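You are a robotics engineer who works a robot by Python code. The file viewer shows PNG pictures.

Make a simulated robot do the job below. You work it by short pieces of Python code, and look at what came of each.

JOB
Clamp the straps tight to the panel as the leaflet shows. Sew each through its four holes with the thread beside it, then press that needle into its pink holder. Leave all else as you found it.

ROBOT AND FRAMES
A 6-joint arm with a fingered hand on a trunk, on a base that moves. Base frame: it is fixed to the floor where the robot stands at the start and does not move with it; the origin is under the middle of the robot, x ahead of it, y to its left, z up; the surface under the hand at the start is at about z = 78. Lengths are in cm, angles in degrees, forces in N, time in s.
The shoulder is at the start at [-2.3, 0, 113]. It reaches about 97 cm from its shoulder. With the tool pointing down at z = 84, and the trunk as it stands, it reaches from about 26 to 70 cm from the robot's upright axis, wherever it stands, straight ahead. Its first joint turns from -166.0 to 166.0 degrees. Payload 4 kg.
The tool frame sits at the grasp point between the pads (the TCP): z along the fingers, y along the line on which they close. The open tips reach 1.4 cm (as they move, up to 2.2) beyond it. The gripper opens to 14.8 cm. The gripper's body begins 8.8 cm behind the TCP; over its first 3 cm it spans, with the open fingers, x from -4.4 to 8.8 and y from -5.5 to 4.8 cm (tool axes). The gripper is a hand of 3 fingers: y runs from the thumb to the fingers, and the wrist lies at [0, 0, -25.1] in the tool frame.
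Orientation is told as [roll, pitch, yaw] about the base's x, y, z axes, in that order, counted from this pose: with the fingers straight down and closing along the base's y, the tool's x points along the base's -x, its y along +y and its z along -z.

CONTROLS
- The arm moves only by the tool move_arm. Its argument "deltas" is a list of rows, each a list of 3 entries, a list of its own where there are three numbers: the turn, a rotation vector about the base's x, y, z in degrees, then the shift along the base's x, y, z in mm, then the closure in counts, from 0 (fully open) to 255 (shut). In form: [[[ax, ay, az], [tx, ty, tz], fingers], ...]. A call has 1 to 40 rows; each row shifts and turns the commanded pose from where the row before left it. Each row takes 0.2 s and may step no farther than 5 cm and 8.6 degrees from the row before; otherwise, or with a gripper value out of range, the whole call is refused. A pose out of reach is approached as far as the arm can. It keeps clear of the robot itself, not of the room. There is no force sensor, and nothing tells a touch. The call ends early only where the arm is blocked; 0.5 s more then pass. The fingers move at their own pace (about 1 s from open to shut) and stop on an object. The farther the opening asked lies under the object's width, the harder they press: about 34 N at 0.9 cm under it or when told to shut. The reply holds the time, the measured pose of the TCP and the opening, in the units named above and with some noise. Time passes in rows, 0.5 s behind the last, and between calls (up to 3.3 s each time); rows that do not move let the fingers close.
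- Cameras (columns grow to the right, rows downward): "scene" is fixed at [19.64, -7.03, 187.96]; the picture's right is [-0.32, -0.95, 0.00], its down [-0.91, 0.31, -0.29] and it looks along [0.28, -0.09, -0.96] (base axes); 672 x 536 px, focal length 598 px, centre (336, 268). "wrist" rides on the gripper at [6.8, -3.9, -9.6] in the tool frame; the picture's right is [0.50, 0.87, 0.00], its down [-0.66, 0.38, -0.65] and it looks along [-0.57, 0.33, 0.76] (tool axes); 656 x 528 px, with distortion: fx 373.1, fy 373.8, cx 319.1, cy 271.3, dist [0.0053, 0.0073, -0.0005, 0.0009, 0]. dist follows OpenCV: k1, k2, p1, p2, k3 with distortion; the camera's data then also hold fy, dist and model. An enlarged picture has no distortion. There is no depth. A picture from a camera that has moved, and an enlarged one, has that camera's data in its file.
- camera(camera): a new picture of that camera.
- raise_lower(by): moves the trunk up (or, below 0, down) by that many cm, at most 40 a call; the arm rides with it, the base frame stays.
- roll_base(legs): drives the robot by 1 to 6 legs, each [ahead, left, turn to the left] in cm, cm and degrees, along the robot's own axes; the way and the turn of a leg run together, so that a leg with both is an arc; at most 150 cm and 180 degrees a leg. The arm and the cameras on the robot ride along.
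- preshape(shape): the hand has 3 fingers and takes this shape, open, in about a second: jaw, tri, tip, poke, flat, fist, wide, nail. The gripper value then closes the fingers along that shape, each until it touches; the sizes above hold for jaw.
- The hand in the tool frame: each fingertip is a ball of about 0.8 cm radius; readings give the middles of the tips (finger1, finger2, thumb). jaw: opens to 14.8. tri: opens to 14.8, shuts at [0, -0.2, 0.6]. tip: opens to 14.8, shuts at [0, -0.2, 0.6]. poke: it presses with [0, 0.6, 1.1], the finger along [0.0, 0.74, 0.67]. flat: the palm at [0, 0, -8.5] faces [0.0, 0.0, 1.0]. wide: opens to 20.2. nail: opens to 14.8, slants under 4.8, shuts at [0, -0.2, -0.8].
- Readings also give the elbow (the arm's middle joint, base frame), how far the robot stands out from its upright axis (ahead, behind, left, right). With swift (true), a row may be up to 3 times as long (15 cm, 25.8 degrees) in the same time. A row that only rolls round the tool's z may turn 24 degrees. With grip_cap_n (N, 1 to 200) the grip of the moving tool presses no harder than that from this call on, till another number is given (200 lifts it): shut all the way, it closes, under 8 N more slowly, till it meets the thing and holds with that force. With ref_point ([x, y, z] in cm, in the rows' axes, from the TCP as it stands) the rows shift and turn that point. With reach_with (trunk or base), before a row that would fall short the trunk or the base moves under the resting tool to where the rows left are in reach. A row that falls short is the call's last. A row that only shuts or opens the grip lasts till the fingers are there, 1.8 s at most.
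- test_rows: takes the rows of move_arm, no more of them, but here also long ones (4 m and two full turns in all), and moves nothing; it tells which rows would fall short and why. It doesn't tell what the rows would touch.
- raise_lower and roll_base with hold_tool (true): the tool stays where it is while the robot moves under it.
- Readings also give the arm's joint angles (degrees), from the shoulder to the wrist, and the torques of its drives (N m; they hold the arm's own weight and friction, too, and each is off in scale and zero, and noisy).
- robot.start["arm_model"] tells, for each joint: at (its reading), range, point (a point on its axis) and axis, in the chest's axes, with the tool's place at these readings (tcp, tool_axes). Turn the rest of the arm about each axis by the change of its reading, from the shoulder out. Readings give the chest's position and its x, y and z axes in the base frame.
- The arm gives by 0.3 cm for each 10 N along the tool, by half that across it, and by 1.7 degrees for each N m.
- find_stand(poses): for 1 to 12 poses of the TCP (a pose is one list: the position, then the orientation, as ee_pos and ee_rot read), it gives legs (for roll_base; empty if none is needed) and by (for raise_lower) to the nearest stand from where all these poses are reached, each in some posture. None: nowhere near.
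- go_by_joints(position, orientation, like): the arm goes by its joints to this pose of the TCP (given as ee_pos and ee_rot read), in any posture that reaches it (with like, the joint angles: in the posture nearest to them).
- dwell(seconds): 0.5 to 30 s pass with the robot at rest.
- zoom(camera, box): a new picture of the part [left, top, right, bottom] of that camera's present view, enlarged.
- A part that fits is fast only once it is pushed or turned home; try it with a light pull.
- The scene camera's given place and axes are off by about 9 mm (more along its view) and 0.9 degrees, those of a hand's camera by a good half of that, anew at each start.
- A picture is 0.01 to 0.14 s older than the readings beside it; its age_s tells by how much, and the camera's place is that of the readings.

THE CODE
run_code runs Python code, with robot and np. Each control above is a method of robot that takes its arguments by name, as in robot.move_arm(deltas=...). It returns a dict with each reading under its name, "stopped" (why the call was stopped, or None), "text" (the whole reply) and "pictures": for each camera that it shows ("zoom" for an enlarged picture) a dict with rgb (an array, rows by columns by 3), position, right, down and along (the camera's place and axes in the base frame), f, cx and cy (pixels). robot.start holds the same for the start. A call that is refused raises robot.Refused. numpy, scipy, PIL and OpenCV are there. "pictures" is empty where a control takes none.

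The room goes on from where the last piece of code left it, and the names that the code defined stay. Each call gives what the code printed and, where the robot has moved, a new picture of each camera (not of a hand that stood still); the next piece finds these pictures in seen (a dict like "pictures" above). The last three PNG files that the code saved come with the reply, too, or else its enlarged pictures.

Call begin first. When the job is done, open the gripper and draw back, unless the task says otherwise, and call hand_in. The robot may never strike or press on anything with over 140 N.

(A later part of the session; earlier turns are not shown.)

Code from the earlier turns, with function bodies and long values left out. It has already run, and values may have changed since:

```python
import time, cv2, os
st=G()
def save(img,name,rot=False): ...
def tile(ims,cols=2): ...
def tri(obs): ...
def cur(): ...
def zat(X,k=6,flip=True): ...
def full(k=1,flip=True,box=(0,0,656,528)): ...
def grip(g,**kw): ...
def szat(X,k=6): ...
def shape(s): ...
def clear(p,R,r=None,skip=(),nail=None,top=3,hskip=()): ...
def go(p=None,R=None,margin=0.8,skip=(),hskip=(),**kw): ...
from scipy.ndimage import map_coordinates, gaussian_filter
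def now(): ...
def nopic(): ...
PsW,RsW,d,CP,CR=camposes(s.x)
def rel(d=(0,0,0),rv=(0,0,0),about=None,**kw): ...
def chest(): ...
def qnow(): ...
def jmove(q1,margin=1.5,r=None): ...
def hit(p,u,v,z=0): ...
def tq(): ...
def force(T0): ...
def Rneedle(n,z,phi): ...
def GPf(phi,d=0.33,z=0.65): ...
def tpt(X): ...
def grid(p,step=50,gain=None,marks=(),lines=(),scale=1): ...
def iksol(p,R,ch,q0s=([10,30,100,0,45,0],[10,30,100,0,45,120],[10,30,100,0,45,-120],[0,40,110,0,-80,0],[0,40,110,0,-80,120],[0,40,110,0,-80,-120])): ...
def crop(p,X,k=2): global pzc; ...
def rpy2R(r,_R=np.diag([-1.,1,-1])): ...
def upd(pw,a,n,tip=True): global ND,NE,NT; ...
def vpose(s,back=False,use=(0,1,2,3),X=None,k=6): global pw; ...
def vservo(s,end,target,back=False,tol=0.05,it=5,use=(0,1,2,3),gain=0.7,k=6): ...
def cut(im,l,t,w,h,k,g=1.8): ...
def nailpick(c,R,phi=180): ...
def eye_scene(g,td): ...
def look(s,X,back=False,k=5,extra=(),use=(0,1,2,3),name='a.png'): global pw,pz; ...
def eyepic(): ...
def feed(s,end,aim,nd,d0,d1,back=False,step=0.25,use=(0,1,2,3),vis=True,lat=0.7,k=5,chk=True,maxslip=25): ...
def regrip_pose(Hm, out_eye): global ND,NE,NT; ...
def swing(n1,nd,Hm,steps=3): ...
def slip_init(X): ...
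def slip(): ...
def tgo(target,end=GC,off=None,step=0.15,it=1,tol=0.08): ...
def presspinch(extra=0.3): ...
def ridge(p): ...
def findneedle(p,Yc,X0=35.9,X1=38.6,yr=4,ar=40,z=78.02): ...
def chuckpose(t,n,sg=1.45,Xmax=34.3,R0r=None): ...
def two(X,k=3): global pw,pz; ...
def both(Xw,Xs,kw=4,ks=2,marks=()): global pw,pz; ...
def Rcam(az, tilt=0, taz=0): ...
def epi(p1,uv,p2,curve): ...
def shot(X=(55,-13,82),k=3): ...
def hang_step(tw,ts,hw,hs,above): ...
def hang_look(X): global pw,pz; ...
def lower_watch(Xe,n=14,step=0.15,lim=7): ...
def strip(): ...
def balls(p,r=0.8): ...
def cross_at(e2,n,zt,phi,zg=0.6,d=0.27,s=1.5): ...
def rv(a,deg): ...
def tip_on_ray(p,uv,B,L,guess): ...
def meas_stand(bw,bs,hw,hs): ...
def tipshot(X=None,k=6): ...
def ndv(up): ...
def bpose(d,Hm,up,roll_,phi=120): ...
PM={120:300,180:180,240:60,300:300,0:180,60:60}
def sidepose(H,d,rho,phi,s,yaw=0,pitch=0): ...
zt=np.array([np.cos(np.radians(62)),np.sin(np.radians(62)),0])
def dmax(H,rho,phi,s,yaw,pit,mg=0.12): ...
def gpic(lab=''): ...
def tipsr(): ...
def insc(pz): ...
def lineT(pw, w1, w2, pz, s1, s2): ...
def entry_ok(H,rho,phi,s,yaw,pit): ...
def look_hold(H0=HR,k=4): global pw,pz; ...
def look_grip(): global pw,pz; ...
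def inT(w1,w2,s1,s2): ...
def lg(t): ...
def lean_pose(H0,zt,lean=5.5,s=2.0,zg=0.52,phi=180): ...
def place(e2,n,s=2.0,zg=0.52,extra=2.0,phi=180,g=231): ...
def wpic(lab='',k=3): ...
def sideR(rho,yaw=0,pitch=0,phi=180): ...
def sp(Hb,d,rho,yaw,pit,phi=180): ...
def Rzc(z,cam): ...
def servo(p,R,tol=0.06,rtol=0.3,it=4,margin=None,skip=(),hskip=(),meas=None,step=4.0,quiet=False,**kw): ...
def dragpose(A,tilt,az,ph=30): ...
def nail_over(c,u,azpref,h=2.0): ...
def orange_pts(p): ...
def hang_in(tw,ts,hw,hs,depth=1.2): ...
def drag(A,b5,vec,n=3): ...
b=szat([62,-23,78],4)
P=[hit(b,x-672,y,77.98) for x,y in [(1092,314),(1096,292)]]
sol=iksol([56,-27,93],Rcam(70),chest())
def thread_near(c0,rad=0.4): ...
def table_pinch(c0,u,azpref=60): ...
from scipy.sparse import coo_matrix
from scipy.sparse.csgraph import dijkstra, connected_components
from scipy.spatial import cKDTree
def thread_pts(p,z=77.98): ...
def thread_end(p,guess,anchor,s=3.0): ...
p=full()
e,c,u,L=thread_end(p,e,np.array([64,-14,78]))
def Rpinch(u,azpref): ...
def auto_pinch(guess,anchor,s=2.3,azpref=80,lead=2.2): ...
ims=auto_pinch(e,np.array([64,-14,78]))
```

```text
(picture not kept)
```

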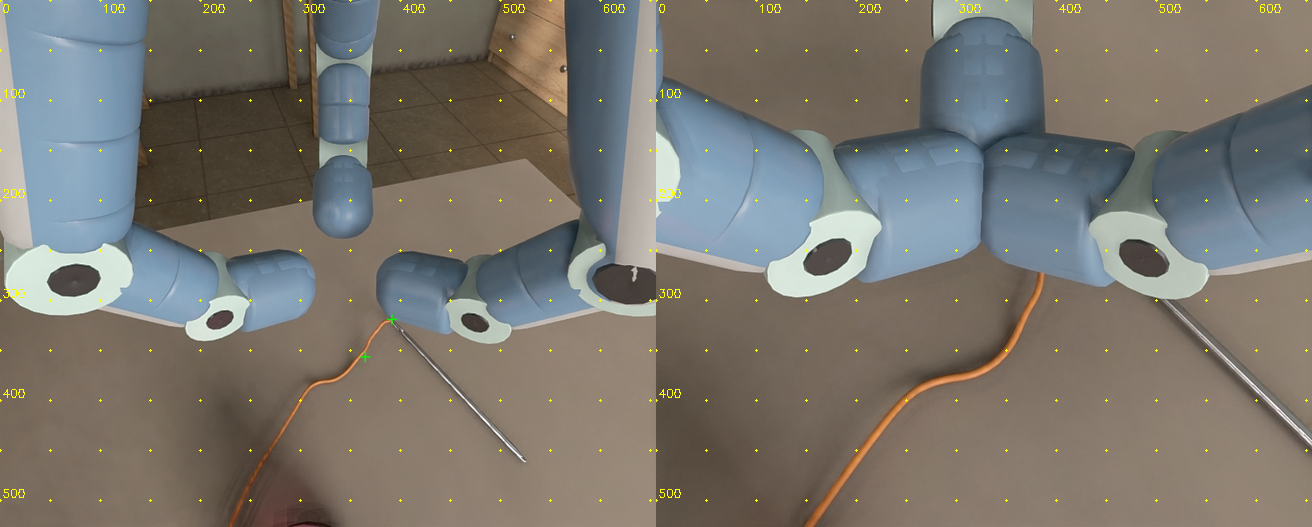

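```python
def auto_pinch(guess,anchor,s=2.6,azpref=80):
    grip(215,grip_cap_n=5); p_,R_=cur(); go([p_[0],p_[1],max(p_[2],85)],quiet=True); now(); e,c,u,L=thread_end(full(),guess,anchor,s); R_,g_=Rpinch(u,azpref)
    go(np.r_[c[:2],83.5]-R_@g_,R_,quiet=True,margin=0.5); now(); p=full(); e,c,u,L=thread_end(p,e,anchor,s); print('end',e.round(2),'pinch',c.round(2),'L %.1f'%L)
    d=c-tpt(g_); cl=clear(st.tp+[d[0],d[1],78-st.tp[2]],st.tR,skip=('table',)); assert cl[0][0]>0.2,cl
    rel([d[0],d[1],79.6-st.tp[2]],step=1.2); c2,p2=thread_near(c); print('near',c2.round(2))
    if np.linalg.norm(c2-c)<0.9: c=c2
    grip(224); d=c-tpt(g_); rel([d[0],d[1],78.6-st.tp[2]],step=0.4); now(); d=c-tpt(g_); rel([d[0]*0.7,d[1]*0.7,-0.1],step=0.3); now(); a0=zat(c,3); print((c-tpt(g_)).round(2))
    presspinch(0.32); rel([0,0,2.5],step=0.4); now(); a2=zat(st.tp+[0,0,-2],2); return [grid(a0,gain=1.4,marks=[c]),grid(a2,gain=1.5)]
ims=auto_pinch(np.array([49,-26.5,78]),np.array([64,-14,78])); nopic(); save(tile(ims),'a.png')
```

```text
end [ 48.54 -25.86  77.98] pinch [ 50.73 -24.49  77.98] L 9.5
near [ 50.72 -24.47  77.98]
[ 0.04  0.02 -0.36]
[ 50.7  -24.61  78.1 ]
[ 50.77 -24.58  77.98] [-1.6 -1.5 10.3]
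[ 50.64 -24.49  78.18] [[0.72, 0.46, -0.68], [-0.63, 0.39, -0.58], [0.08, -0.57, -0.59]]
at 6548 s; pictures: scene, wrist, z.png, a.png
```

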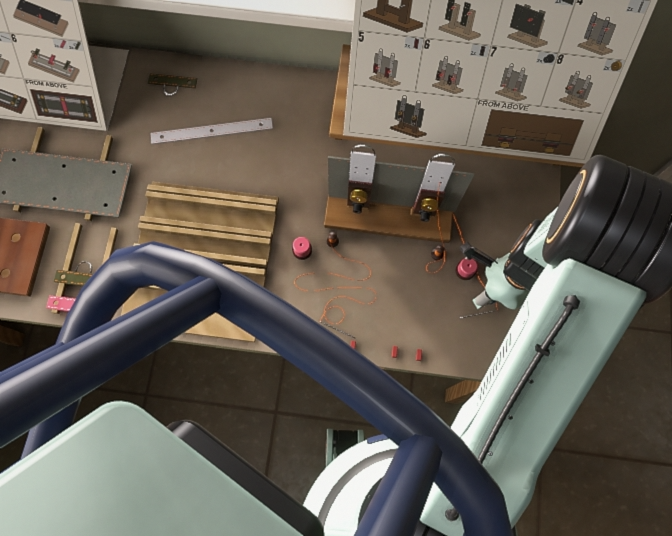

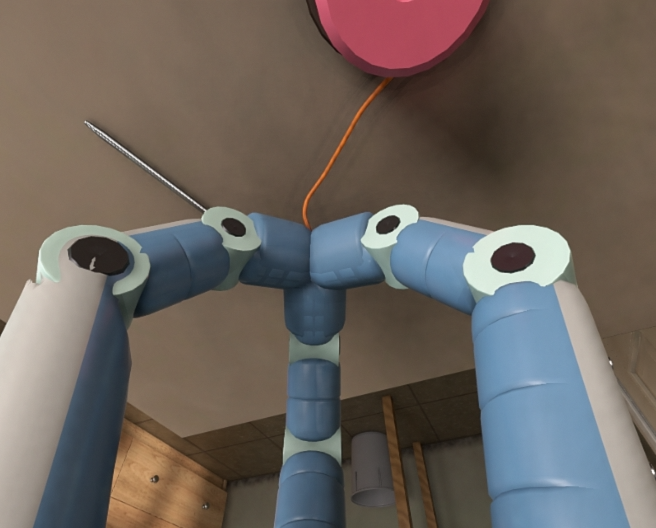

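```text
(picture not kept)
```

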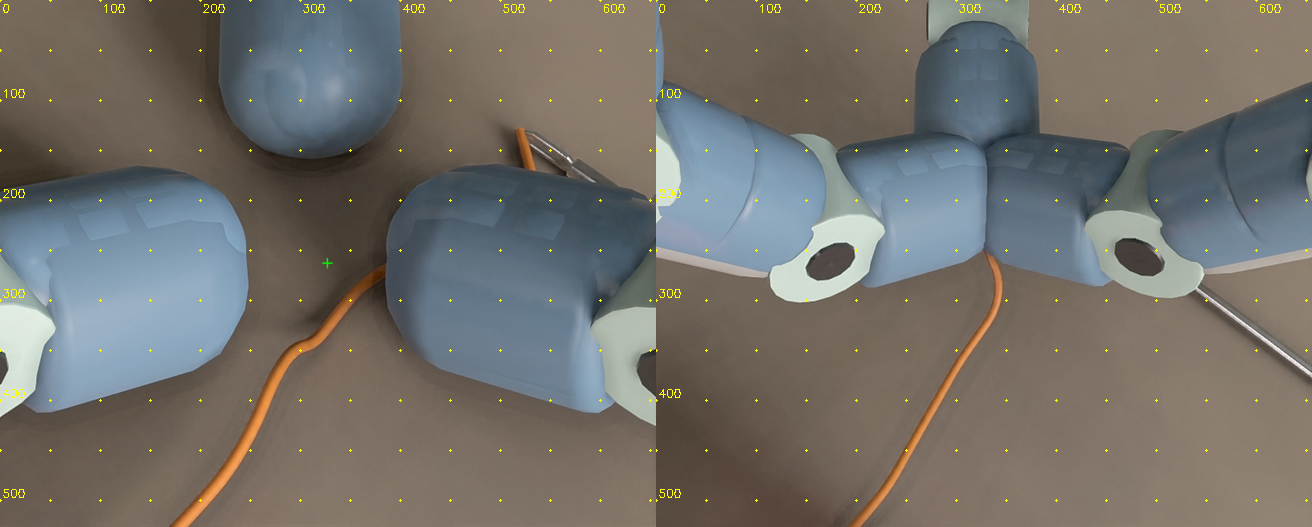

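```python
rel([0,0,11],step=0.8); go([55.4,-18.9,94.3],Rcam(65),step=0.6,astep=3,quiet=True,margin=0.5); robot.dwell(seconds=3); now(); print(st.tp.round(2))
X=st.tp+[0,0,-10.5]; pw=zat(X,4); pz=crop(szat(X,6),X,3); nopic(); save(tile([grid(pw,gain=1.3),grid(pz,gain=1.3)]),'a.png')
```

```text
[ 55.44 -18.73  94.19]
at 6562 s; pictures: scene, wrist, z.png, a.png
```

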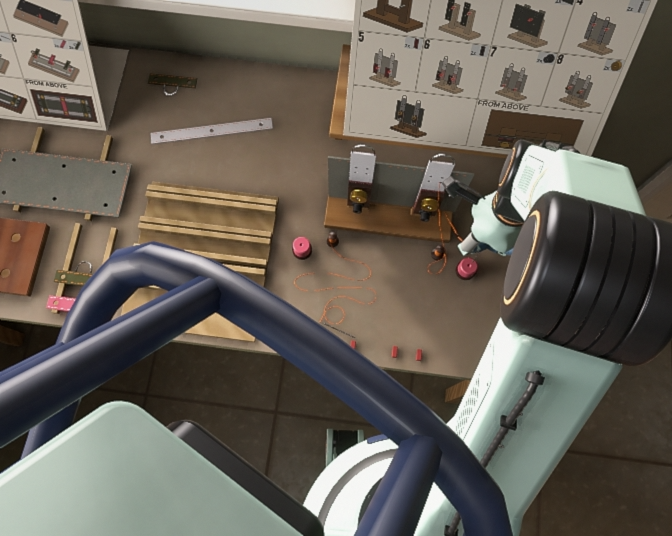

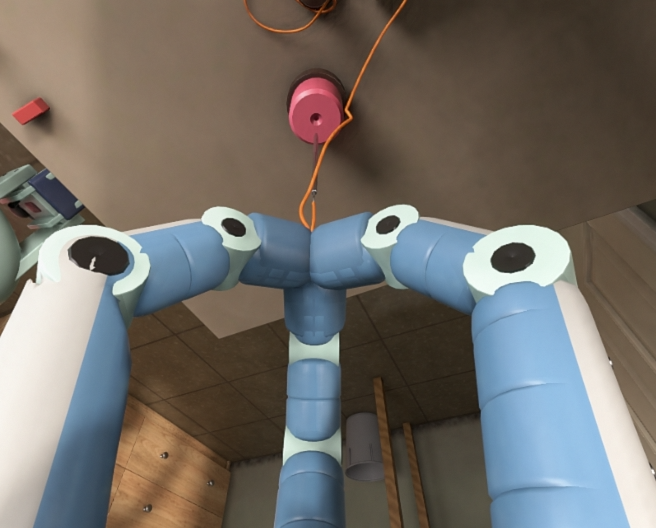

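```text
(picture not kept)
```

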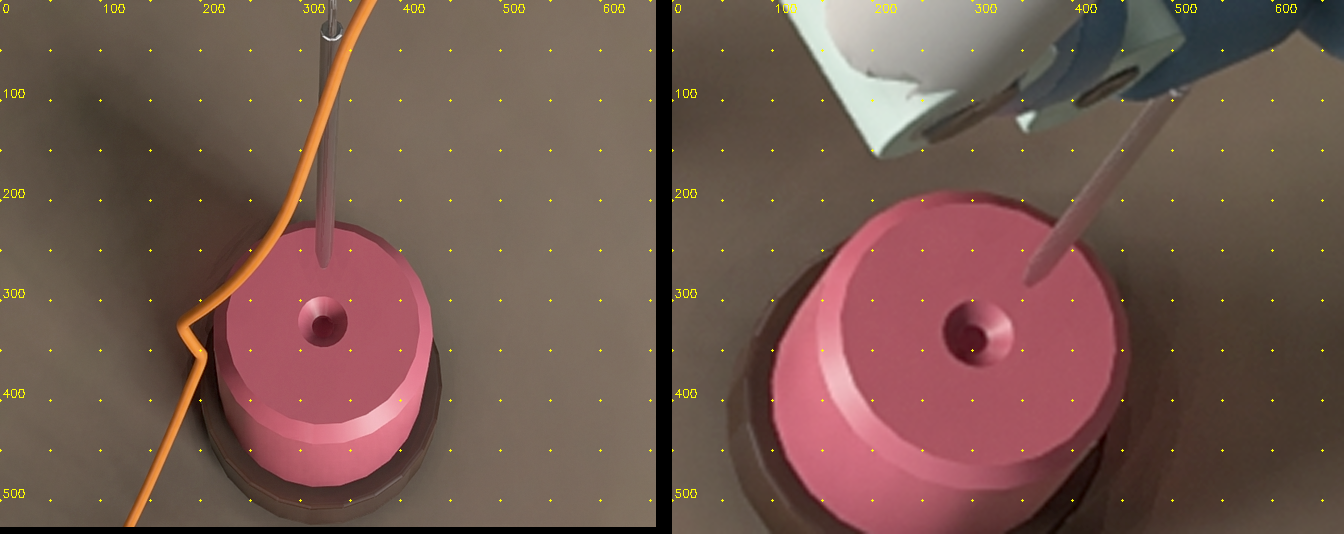

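```python
def place_auto(tw,ts,hw,hs,depth=0.85,rel_g=(243,230,205)):
    t,er=tri([(pw,*tw),(pz,*ts)]); hh,er2=tri([(pw,*hw),(pz,*hs)]); o=t-st.tp; R_=st.tR.copy(); print('tip-TCP',o.round(2),er,'hole',hh.round(2),er2)
    slip_init(R_.T@(o+[0,0,6.3])); ims=[]; ok=False
    for att in range(4):
        servo(hh-o+[0,0,0.35],R_,tol=0.05,rtol=1,it=4,step=0.25,quiet=True); robot.dwell(seconds=1.0); now(); z0=st.tp[2]; bad=False
        for dz in (0.05,-0.25,-0.55,-depth):
            e=hh-o+[0,0,dz]-st.tp; e[:2]*=0.5; rel(e,step=0.07); now(); sl=slip(); print(att,(st.tp+o-hh).round(2),sl)
            if np.hypot(sl[0],sl[1])>22 and sl[2]>0.45 or sl[2]<0.3: bad=True; break
        ims.append(grid(zat(hh+[0,0,2],5),gain=1.3)[:,164:492])
        if not bad: ok=True; break
        rel([0,0,0.35+hh[2]-o[2]-st.tp[2]],step=0.1); robot.dwell(seconds=2)
    if ok:
        for g in rel_g: grip(g)
        robot.dwell(seconds=1.0); now(); ims.append(grid(zat(hh+[0,0,3],3),gain=1.3)[:,164:492])
    nopic(); save(tile(ims[-4:],4),'a.png'); return ok
print(place_auto((323,267),(354,286),(323,321),(307,333)))
```

```text
tip-TCP [ -0.01  -0.19 -10.95] [0.051, 0.051] hole [ 55.46 -18.83  81.46] [0.063, 0.063]
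0 [-0.07  0.06  0.16] (1, 0, 0.95)
0 [ 0.01 -0.03 -0.32] (-8, 46, 0.81)
1 [ 0.04 -0.16  0.11] (1, 0, 0.91)
1 [-0.1   0.08 -0.2 ] (-13, 39, 0.79)
2 [-0.08 -0.03 -0.12] (-2, 0, 0.93)
2 [-0.02  0.1  -0.16] (-14, 42, 0.79)
3 [ 0.13 -0.01 -0.11] (1, 0, 0.88)
3 [-0.04 -0.08 -0.17] (-1, 1, 0.87)
3 [-0.12  0.1  -0.5 ] (-24, 66, 0.82)
False
at 6625 s; pictures: scene, wrist, z.png, a.png
```

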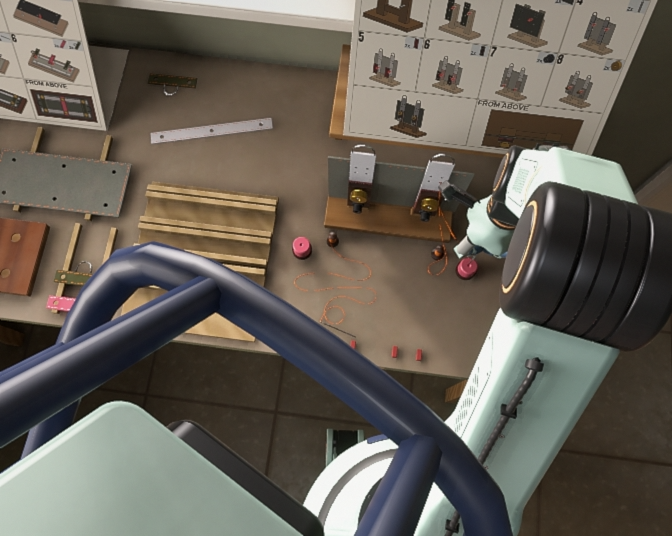

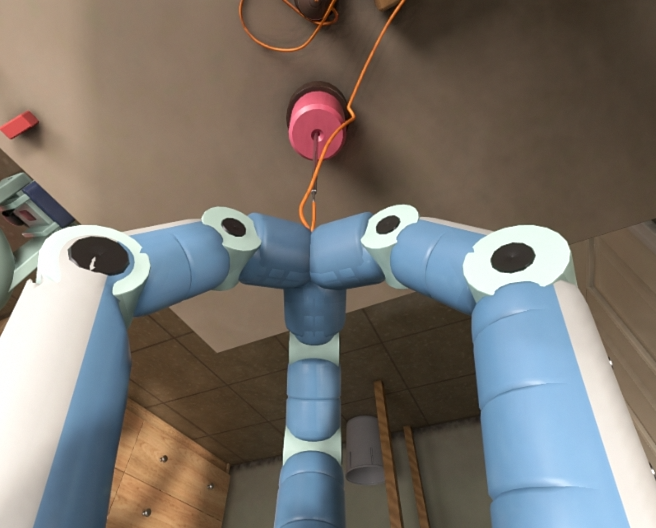

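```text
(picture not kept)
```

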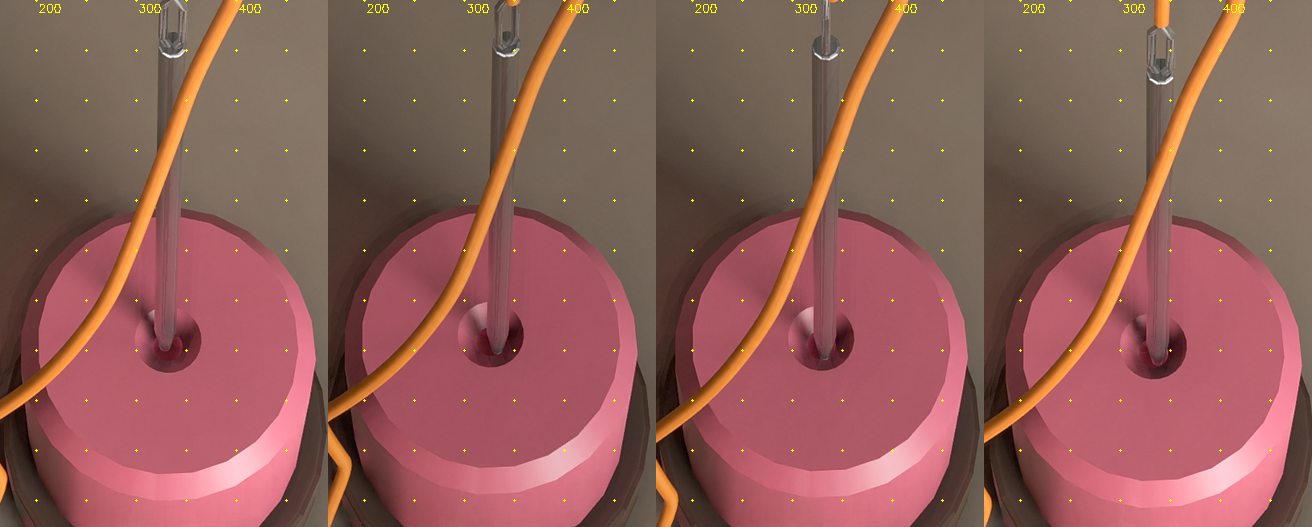

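```python
o=np.array([-0.01,-0.19,-10.95]); hh=np.array([55.46,-18.83,81.46]); R_=st.tR.copy(); ims=[]
servo(hh-o+[0,0,0.2],R_,tol=0.05,rtol=1,it=4,step=0.25)
for dz in (-0.15,-0.3,-0.45,-0.6):
    e=hh-o+[0,0,dz]-st.tp; e[:2]*=0.5; rel(e,step=0.07); out=[]
    for i in range(4): now(); out.append(slip()[:2])
    print((st.tp+o-hh).round(2),out); ims.append(grid(zat(hh+[0,0,4],4),gain=1.3)[:,164:492])
pz=crop(szat(hh+[0,0,2],6),hh+[0,0,2],3)
nopic(); save(tile(ims,4),'a.png'); save(grid(pz),'b.png')
```

```text
servo 4 at [ 55.49 -18.62  92.66] err [-0.02 -0.02 -0.05] [0.01 0.01 0.  ] w 0.01
[ 0.01  0.13 -0.17] [(2, 1), (1, 1), (0, 1), (1, 0)]
[ 0.06 -0.06 -0.3 ] [(2, 1), (3, 4), (1, 1), (1, 1)]
[ 0.07 -0.05 -0.44] [(4, 1), (-42, 90), (-2, 0), (-1, 0)]
[-0.05 -0.08 -0.44] [(-4, -7), (-11, 51), (-35, 90), (-17, 48)]
at 6652 s; pictures: scene, wrist, z.png, a.png, b.png
```

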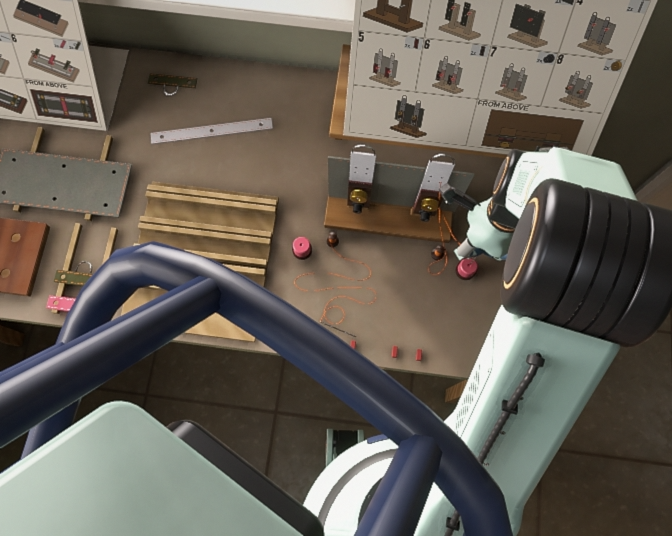

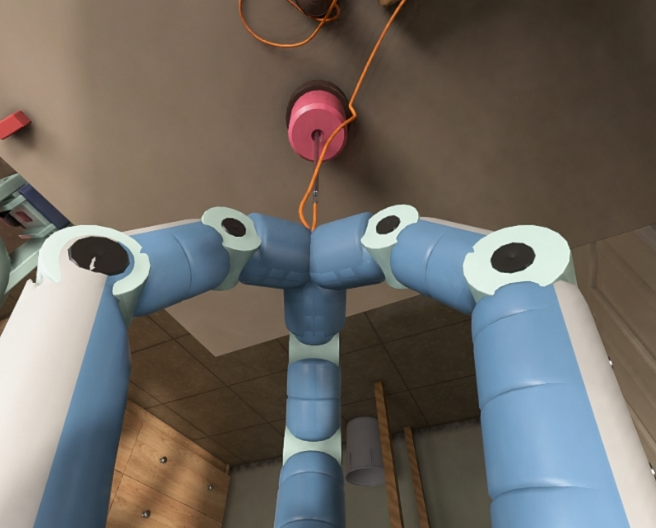

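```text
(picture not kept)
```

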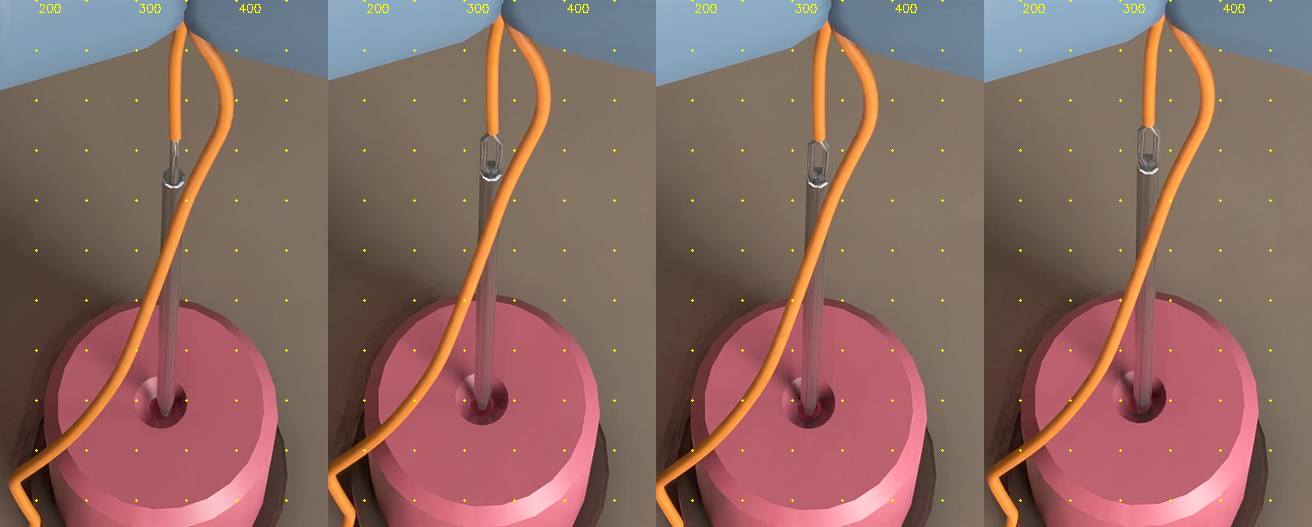

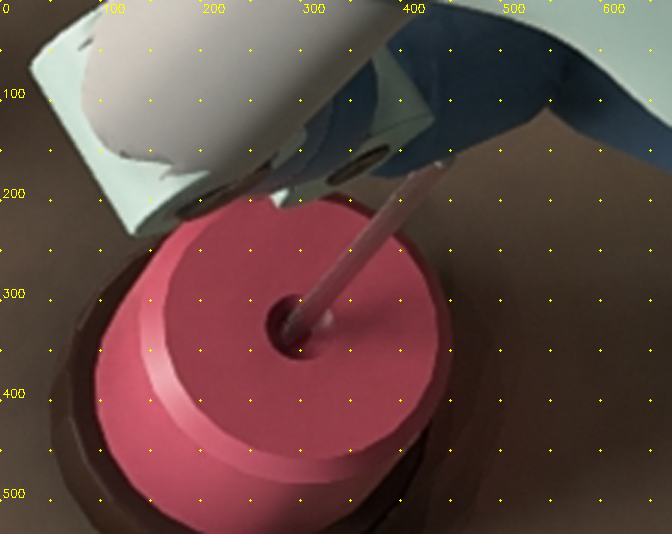

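```python
e=hh-o+[0,0,-0.85]-st.tp; e[:2]*=0.5; rel(e,step=0.07); now(); print((st.tp+o-hh).round(2)); ims=[grid(zat(hh+[0,0,4],4),gain=1.3)[:,164:492]]
grip(235); ims.append(grid(zat(hh+[0,0,4],4),gain=1.3)[:,164:492]); grip(205); robot.dwell(seconds=1); now(); ims.append(grid(zat(hh+[0,0,4],3),gain=1.3)[:,164:492])
nopic(); save(tile(ims,3),'a.png')
```

```text
[-0.05 -0.1  -0.99]
at 6662 s; pictures: scene, wrist, z.png, a.png
```

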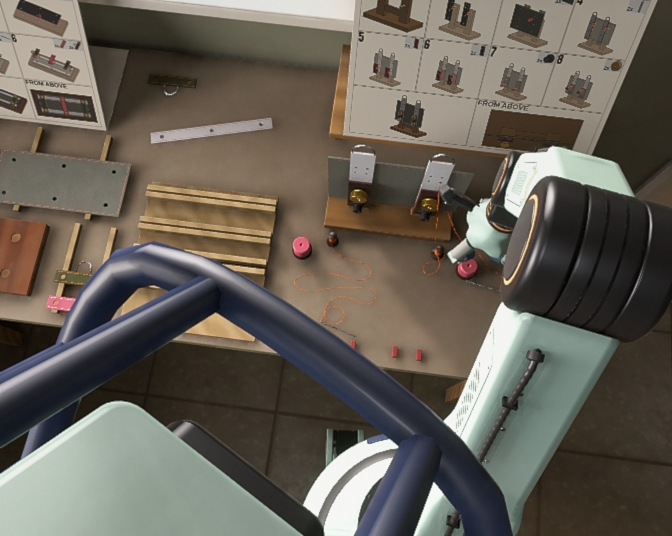

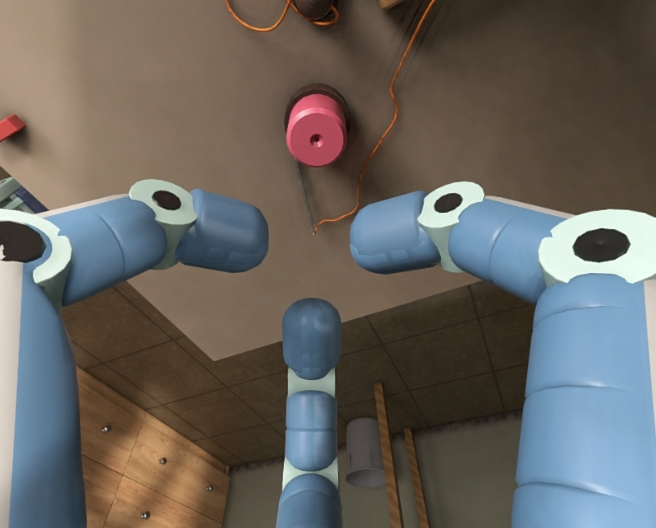

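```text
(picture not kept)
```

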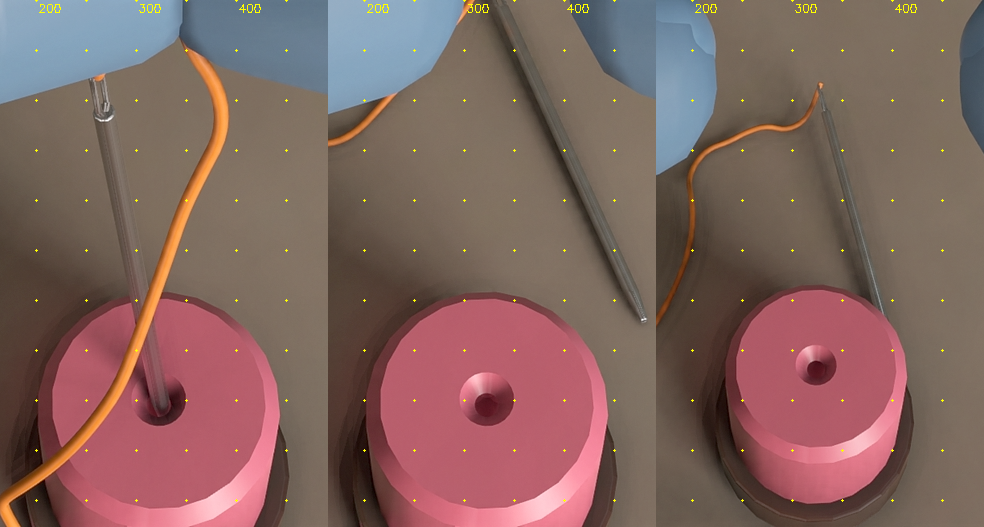

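```python
go([53,-24,88],Rcam(100),quiet=True); now(); p=full(); e,c,u,L=thread_end(p,np.array([53,-24,78]),np.array([64,-14,78])); print(e.round(2),c.round(2),L)
ims=auto_pinch(e,np.array([64,-14,78]),s=2.4,azpref=100); nopic(); save(tile(ims),'a.png')
```

```text
[ 49.62 -24.72  77.98] [ 52.48 -24.33  77.98] 8.16232117357856
end [ 49.08 -23.94  77.98] pinch [ 51.37 -24.39  77.98] L 8.0
near [ 51.36 -24.35  77.98]
[-0.11  0.02 -0.78]
[ 51.2  -24.11  78.07]
[ 51.34 -24.02  77.99] [-0.3  0.5 12.1]
[ 51.38 -24.06  78.04] [[0.69, 0.38, -0.74], [-0.52, 0.36, -0.83], [0.07, -0.6, -0.86]]
at 6687 s; pictures: scene, wrist, z.png, a.png
```

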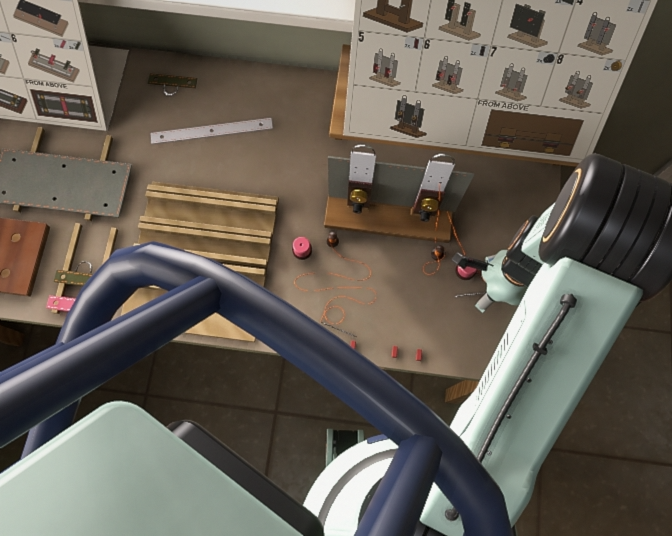

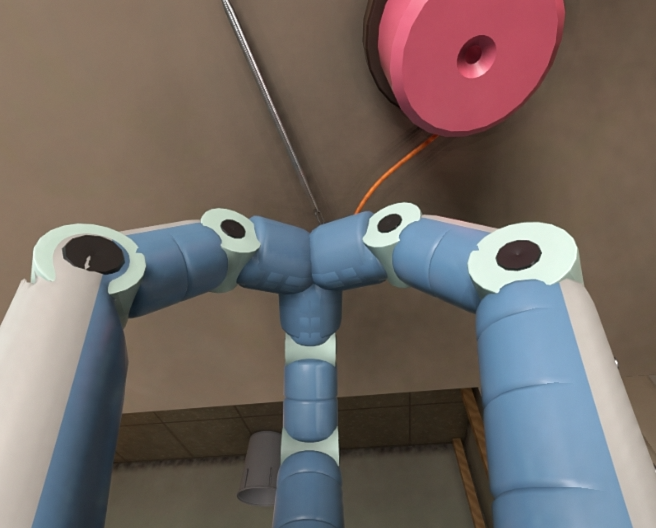

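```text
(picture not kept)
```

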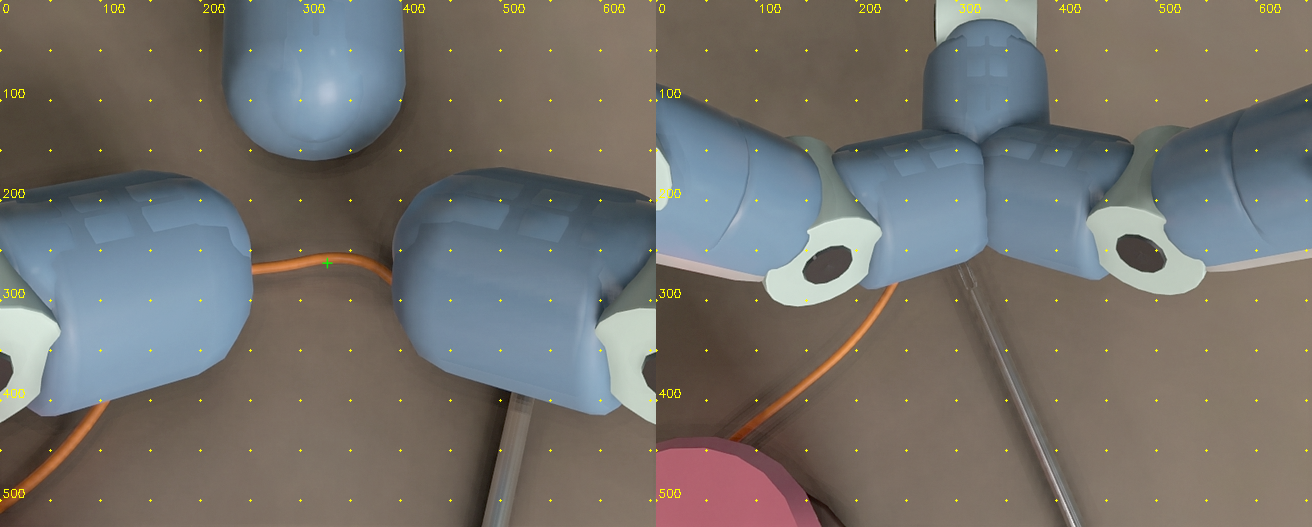

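```python
rel([-1,0,11],step=0.8); go([55.4,-18.9,93.3],Rcam(65),step=0.6,astep=3,quiet=True,margin=0.5); robot.dwell(seconds=3); now(); print(st.tp.round(2))
X=st.tp+[0,0,-9]; pw=zat(X,4); pz=crop(szat(X,6),X,3); nopic(); save(tile([grid(pw,gain=1.3),grid(pz,gain=1.3)]),'a.png')
```

```text
[ 55.47 -18.84  93.2 ]
at 6701 s; pictures: scene, wrist, z.png, a.png
```

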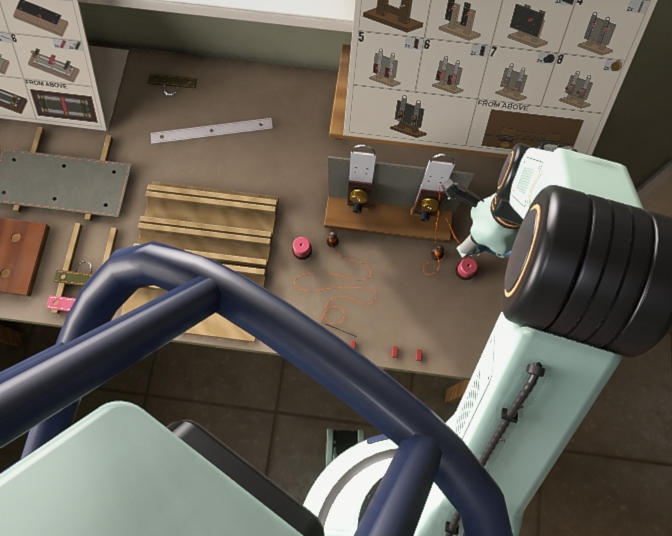

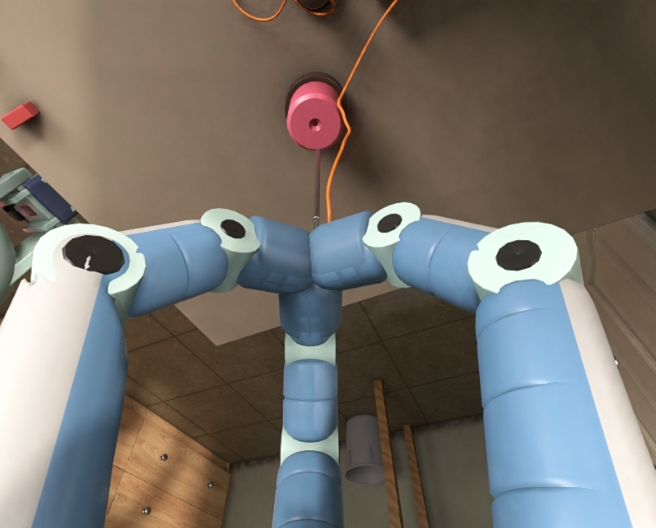

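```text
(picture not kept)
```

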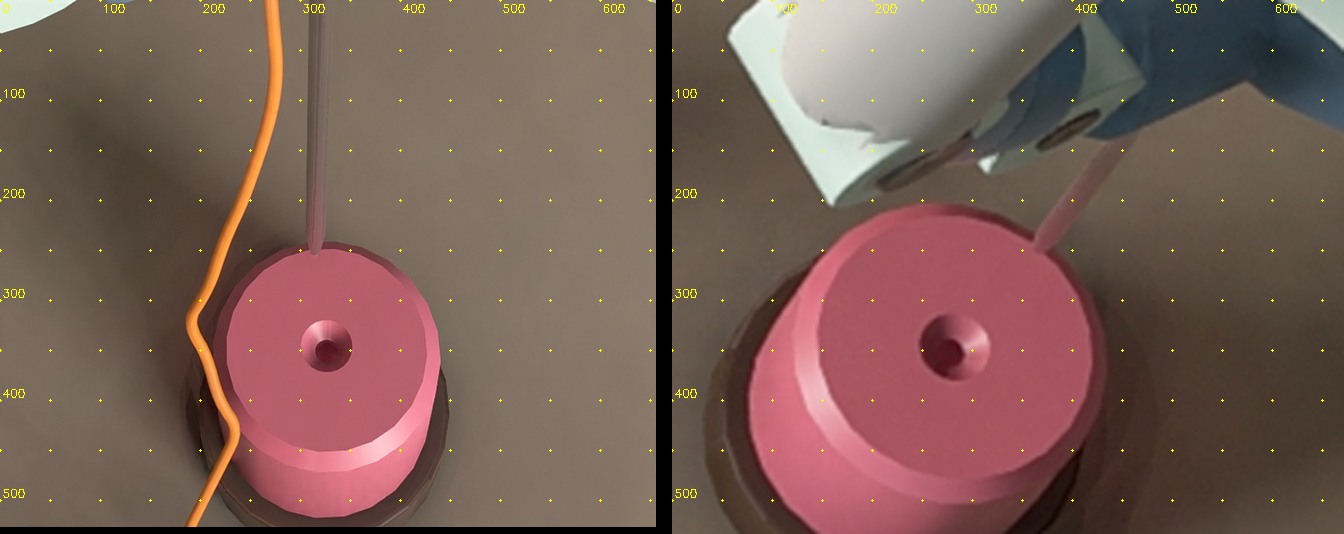

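```python
def ring_xy():
    im=eyepic().astype(np.float32); g=im.min(2); g=gaussian_filter(g,3)-gaussian_filter(g,14)
    g[(im[...,2]>im[...,0]+12)]=0; g=g*(cv2.erode((gaussian_filter(im[...,2]-im[...,0],3)<10).astype(np.uint8),np.ones((15,15),np.uint8)))
    sub=g[264-40:264+40,328-40:328+40]; v,u=np.unravel_index(np.argmax(sub),sub.shape); ring_xy.im=im.astype(np.uint8); return int(u-40),int(v-40),round(float(sub.max()),1)
def place_auto(tw,ts,hw,hs,depths=(0.0,-0.4,-0.75,-1.0,-1.25,-1.6),tries=5):
    global o,hh
    t,er=tri([(pw,*tw),(pz,*ts)]); hh,er2=tri([(pw,*hw),(pz,*hs)]); o=t-st.tp; R_=st.tR.copy(); print('tip-TCP',o.round(2),er,'hole',hh.round(2),er2)
    eyepic.X=R_.T@(o+[0,0,6.3]); r0=ring_xy(); print('ring',r0); ims=[cv2.resize(ring_xy.im[:,164:492],None,fx=0.5,fy=0.5)]
    offs=[(0,0),(0.03,0.12),(-0.12,0.03),(0.12,-0.03),(0,-0.12)]
    for att in range(tries):
        aim=hh-o+np.r_[offs[att%5],0]
        servo(aim+[0,0,0.3],R_,tol=0.06,rtol=1,it=3,step=0.25,quiet=True); robot.dwell(seconds=0.7); now(); bad=False
        for dz in depths:
            e=aim+[0,0,dz]-st.tp; e[:2]*=0.5; rel(e,step=0.08); now(); r=ring_xy(); print(att,(st.tp+o-hh).round(2),r)
            ims.append(cv2.resize(ring_xy.im[:,164:492],None,fx=0.5,fy=0.5))
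            if np.hypot(r[0]-r0[0],r[1]-r0[1])>24 or r[2]<0.35*r0[2]: bad=True; break
        if not bad: break
        rel([0,0,0.3+hh[2]-o[2]-st.tp[2]],step=0.1); robot.dwell(seconds=1.5)
    nopic(); save(tile(ims[-24:],8),'a.png'); return not bad
print(place_auto((315,255),(364,253),(326,346),(283,346),tries=3))
```

```text
tip-TCP [ 0.12 -0.16 -8.85] [0.044, 0.044] hole [ 55.46 -18.84  81.47] [0.045, 0.045]
ring (11, 1, 71.2)
0 [0.01 0.09 0.  ] (10, 1, 68.6)
0 [ 0.01 -0.02 -0.38] (14, 4, 67.3)
0 [ 0.13 -0.08 -0.7 ] (20, -1, 68.6)
0 [ 0.04  0.03 -1.11] (39, 23, 69.1)
1 [-0.01  0.17  0.12] (7, 3, 66.3)
1 [ 0.12  0.09 -0.43] (6, -9, 68.1)
1 [ 0.01  0.08 -0.77] (10, -6, 65.4)
1 [ 0.15  0.17 -0.85] (18, -8, 71.9)
1 [ 0.17  0.23 -1.45] (-40, 39, 8.5)
2 [-0.05 -0.01  0.03] (3, 2, 70.9)
2 [-0.02  0.09 -0.36] (0, -4, 59.0)
2 [-0.09  0.09 -0.7 ] (-5, -4, 70.7)
2 [-0.14  0.07 -1.1 ] (0, 4, 64.9)
2 [-0.2   0.01 -1.2 ] (-2, 5, 69.0)
2 [ 0.01  0.12 -1.64] (-40, 26, 4.1)
False
at 6771 s; pictures: scene, wrist, z.png, a.png
```

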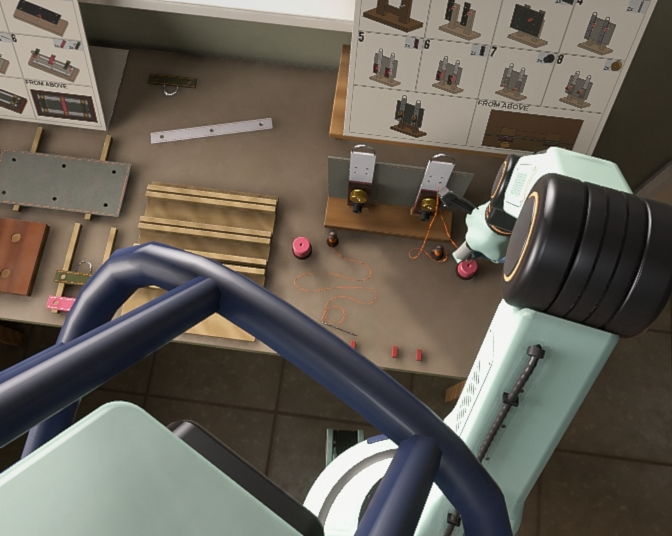

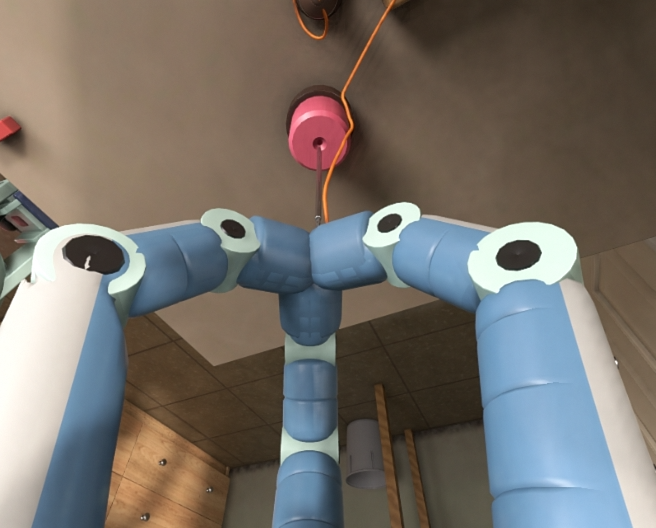

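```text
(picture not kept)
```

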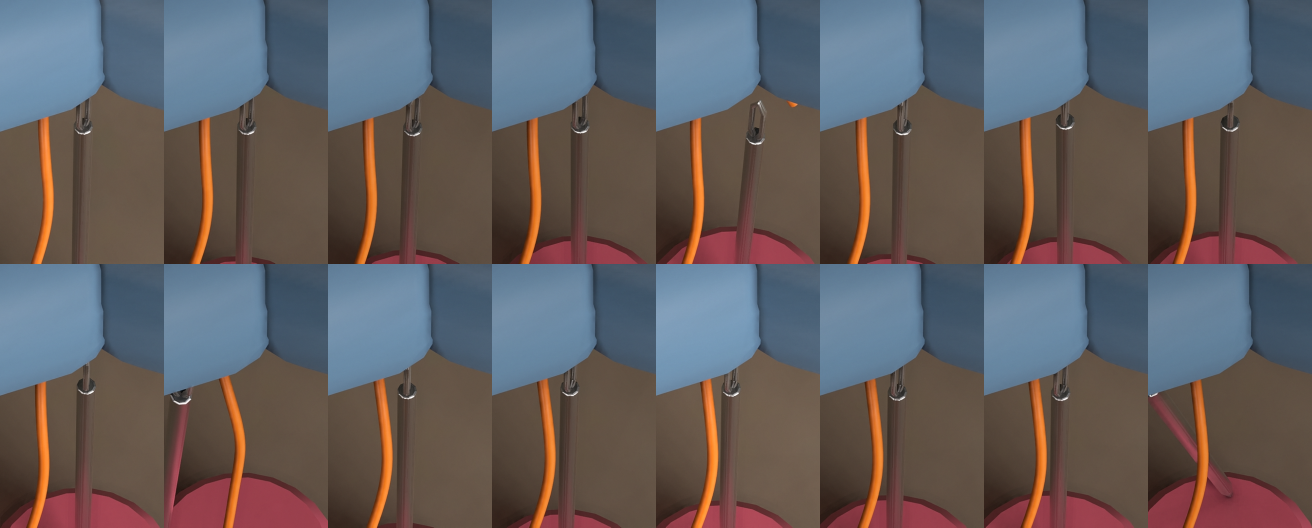

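```python
def drop_in(depth=0.62):
    R_=st.tR.copy(); aim=hh-o
    servo(aim+[0,0,0.3],R_,tol=0.06,rtol=1,it=3,step=0.25,quiet=True); robot.dwell(seconds=0.7); now(); r0=ring_xy(); print(r0)
    for dz in (0.0,-0.33,-depth):
        e=aim+[0,0,dz]-st.tp; e[:2]*=0.5; rel(e,step=0.08); now(); r=ring_xy(); print((st.tp+o-hh).round(2),r)
        if np.hypot(r[0]-r0[0],r[1]-r0[1])>20 or r[2]<0.35*r0[2]: print('leans'); rel([0,0,0.3-dz],step=0.1); return False
    ims=[grid(zat(hh+[0,0,3],4),gain=1.3)[:,164:492]]; grip(200,grip_cap_n=30); robot.dwell(seconds=1); now(); ims.append(grid(zat(hh+[0,0,3],3),gain=1.3)[:,164:492]); nopic(); save(tile(ims),'a.png'); return True
print(drop_in())
```

```text
(1, 4, 64.6)
[-0.14 -0.   -0.04] (2, 4, 67.2)
[ 0.05  0.03 -0.26] (1, 4, 64.6)
[ 0.03 -0.02 -0.52] (10, 0, 61.9)
True
at 6788 s; pictures: scene, wrist, z.png, a.png
```

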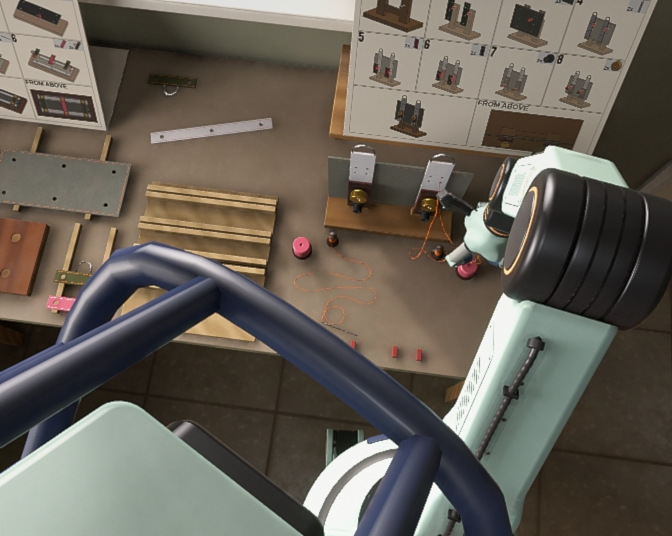

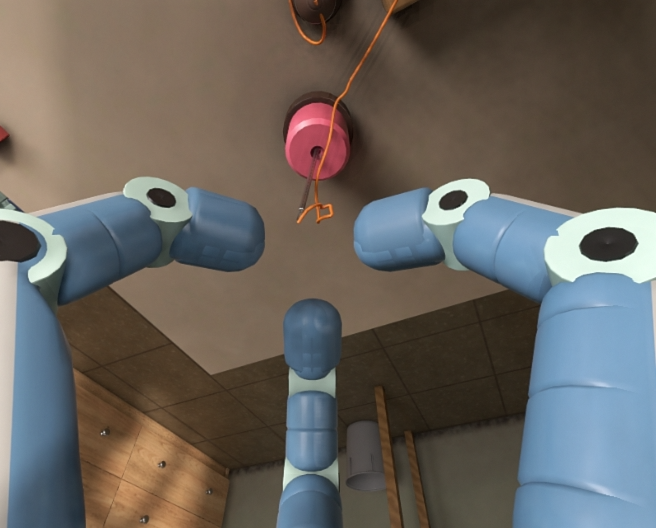

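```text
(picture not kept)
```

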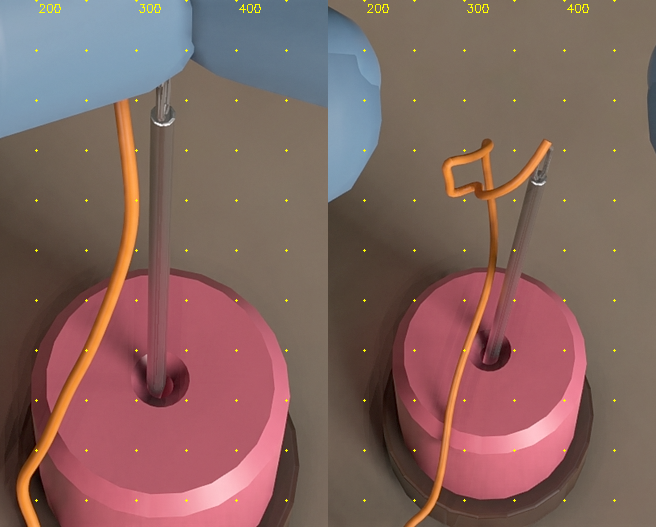

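```python
def to_pick(H0=H0,phi=180):
    rel([0,0,6],step=1.5); shape('jaw'); grip(218,grip_cap_n=5); go([52,-24,101],quiet=True); now()
    p_,R_=lean_pose(H0,zt,2,phi=phi); sol=iksol(p_-zt*4+[0,0,8],R_,chest()); q1=np.array([s for s in sol if s[0][3]>0][0][0])
    q=qnow(); q[5]=-20; jmove(q); now(); jmove(q1); now(); go(p_-zt*3.4+[0,0,1.0],R_,step=2,quiet=True,margin=0.5); now(); look_hold(H0)
to_pick()
```

```text
t 6801.0 W [ 52.3  -24.06 101.06] [ -0.1  -0.1 -90.7] w 2.04 J [21, 14, 120, 3, 41, -20]
t 6806.1 W [ 53.76 -23.18  92.78] [ 30.1  88.3 -88.4] w 2.04 J [50, 63, 105, 71, 95, -84]
at 6809 s; pictures: scene, wrist, z.png, a.png
```

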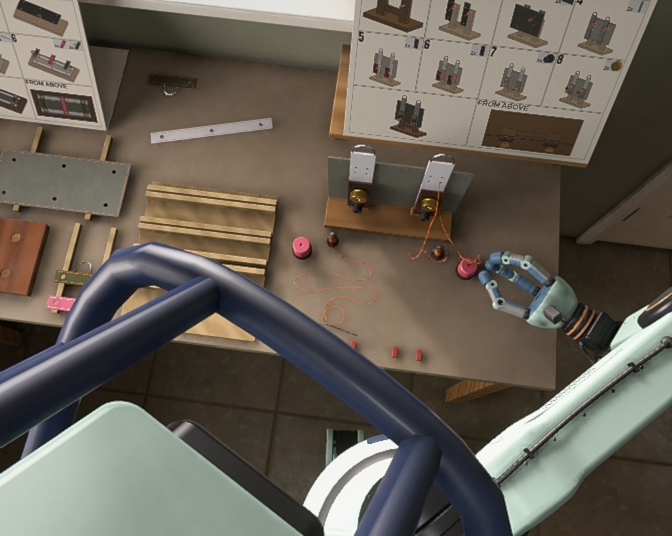

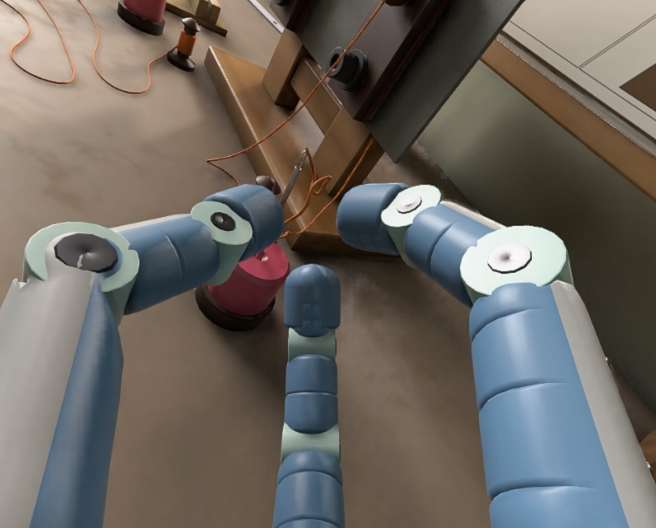

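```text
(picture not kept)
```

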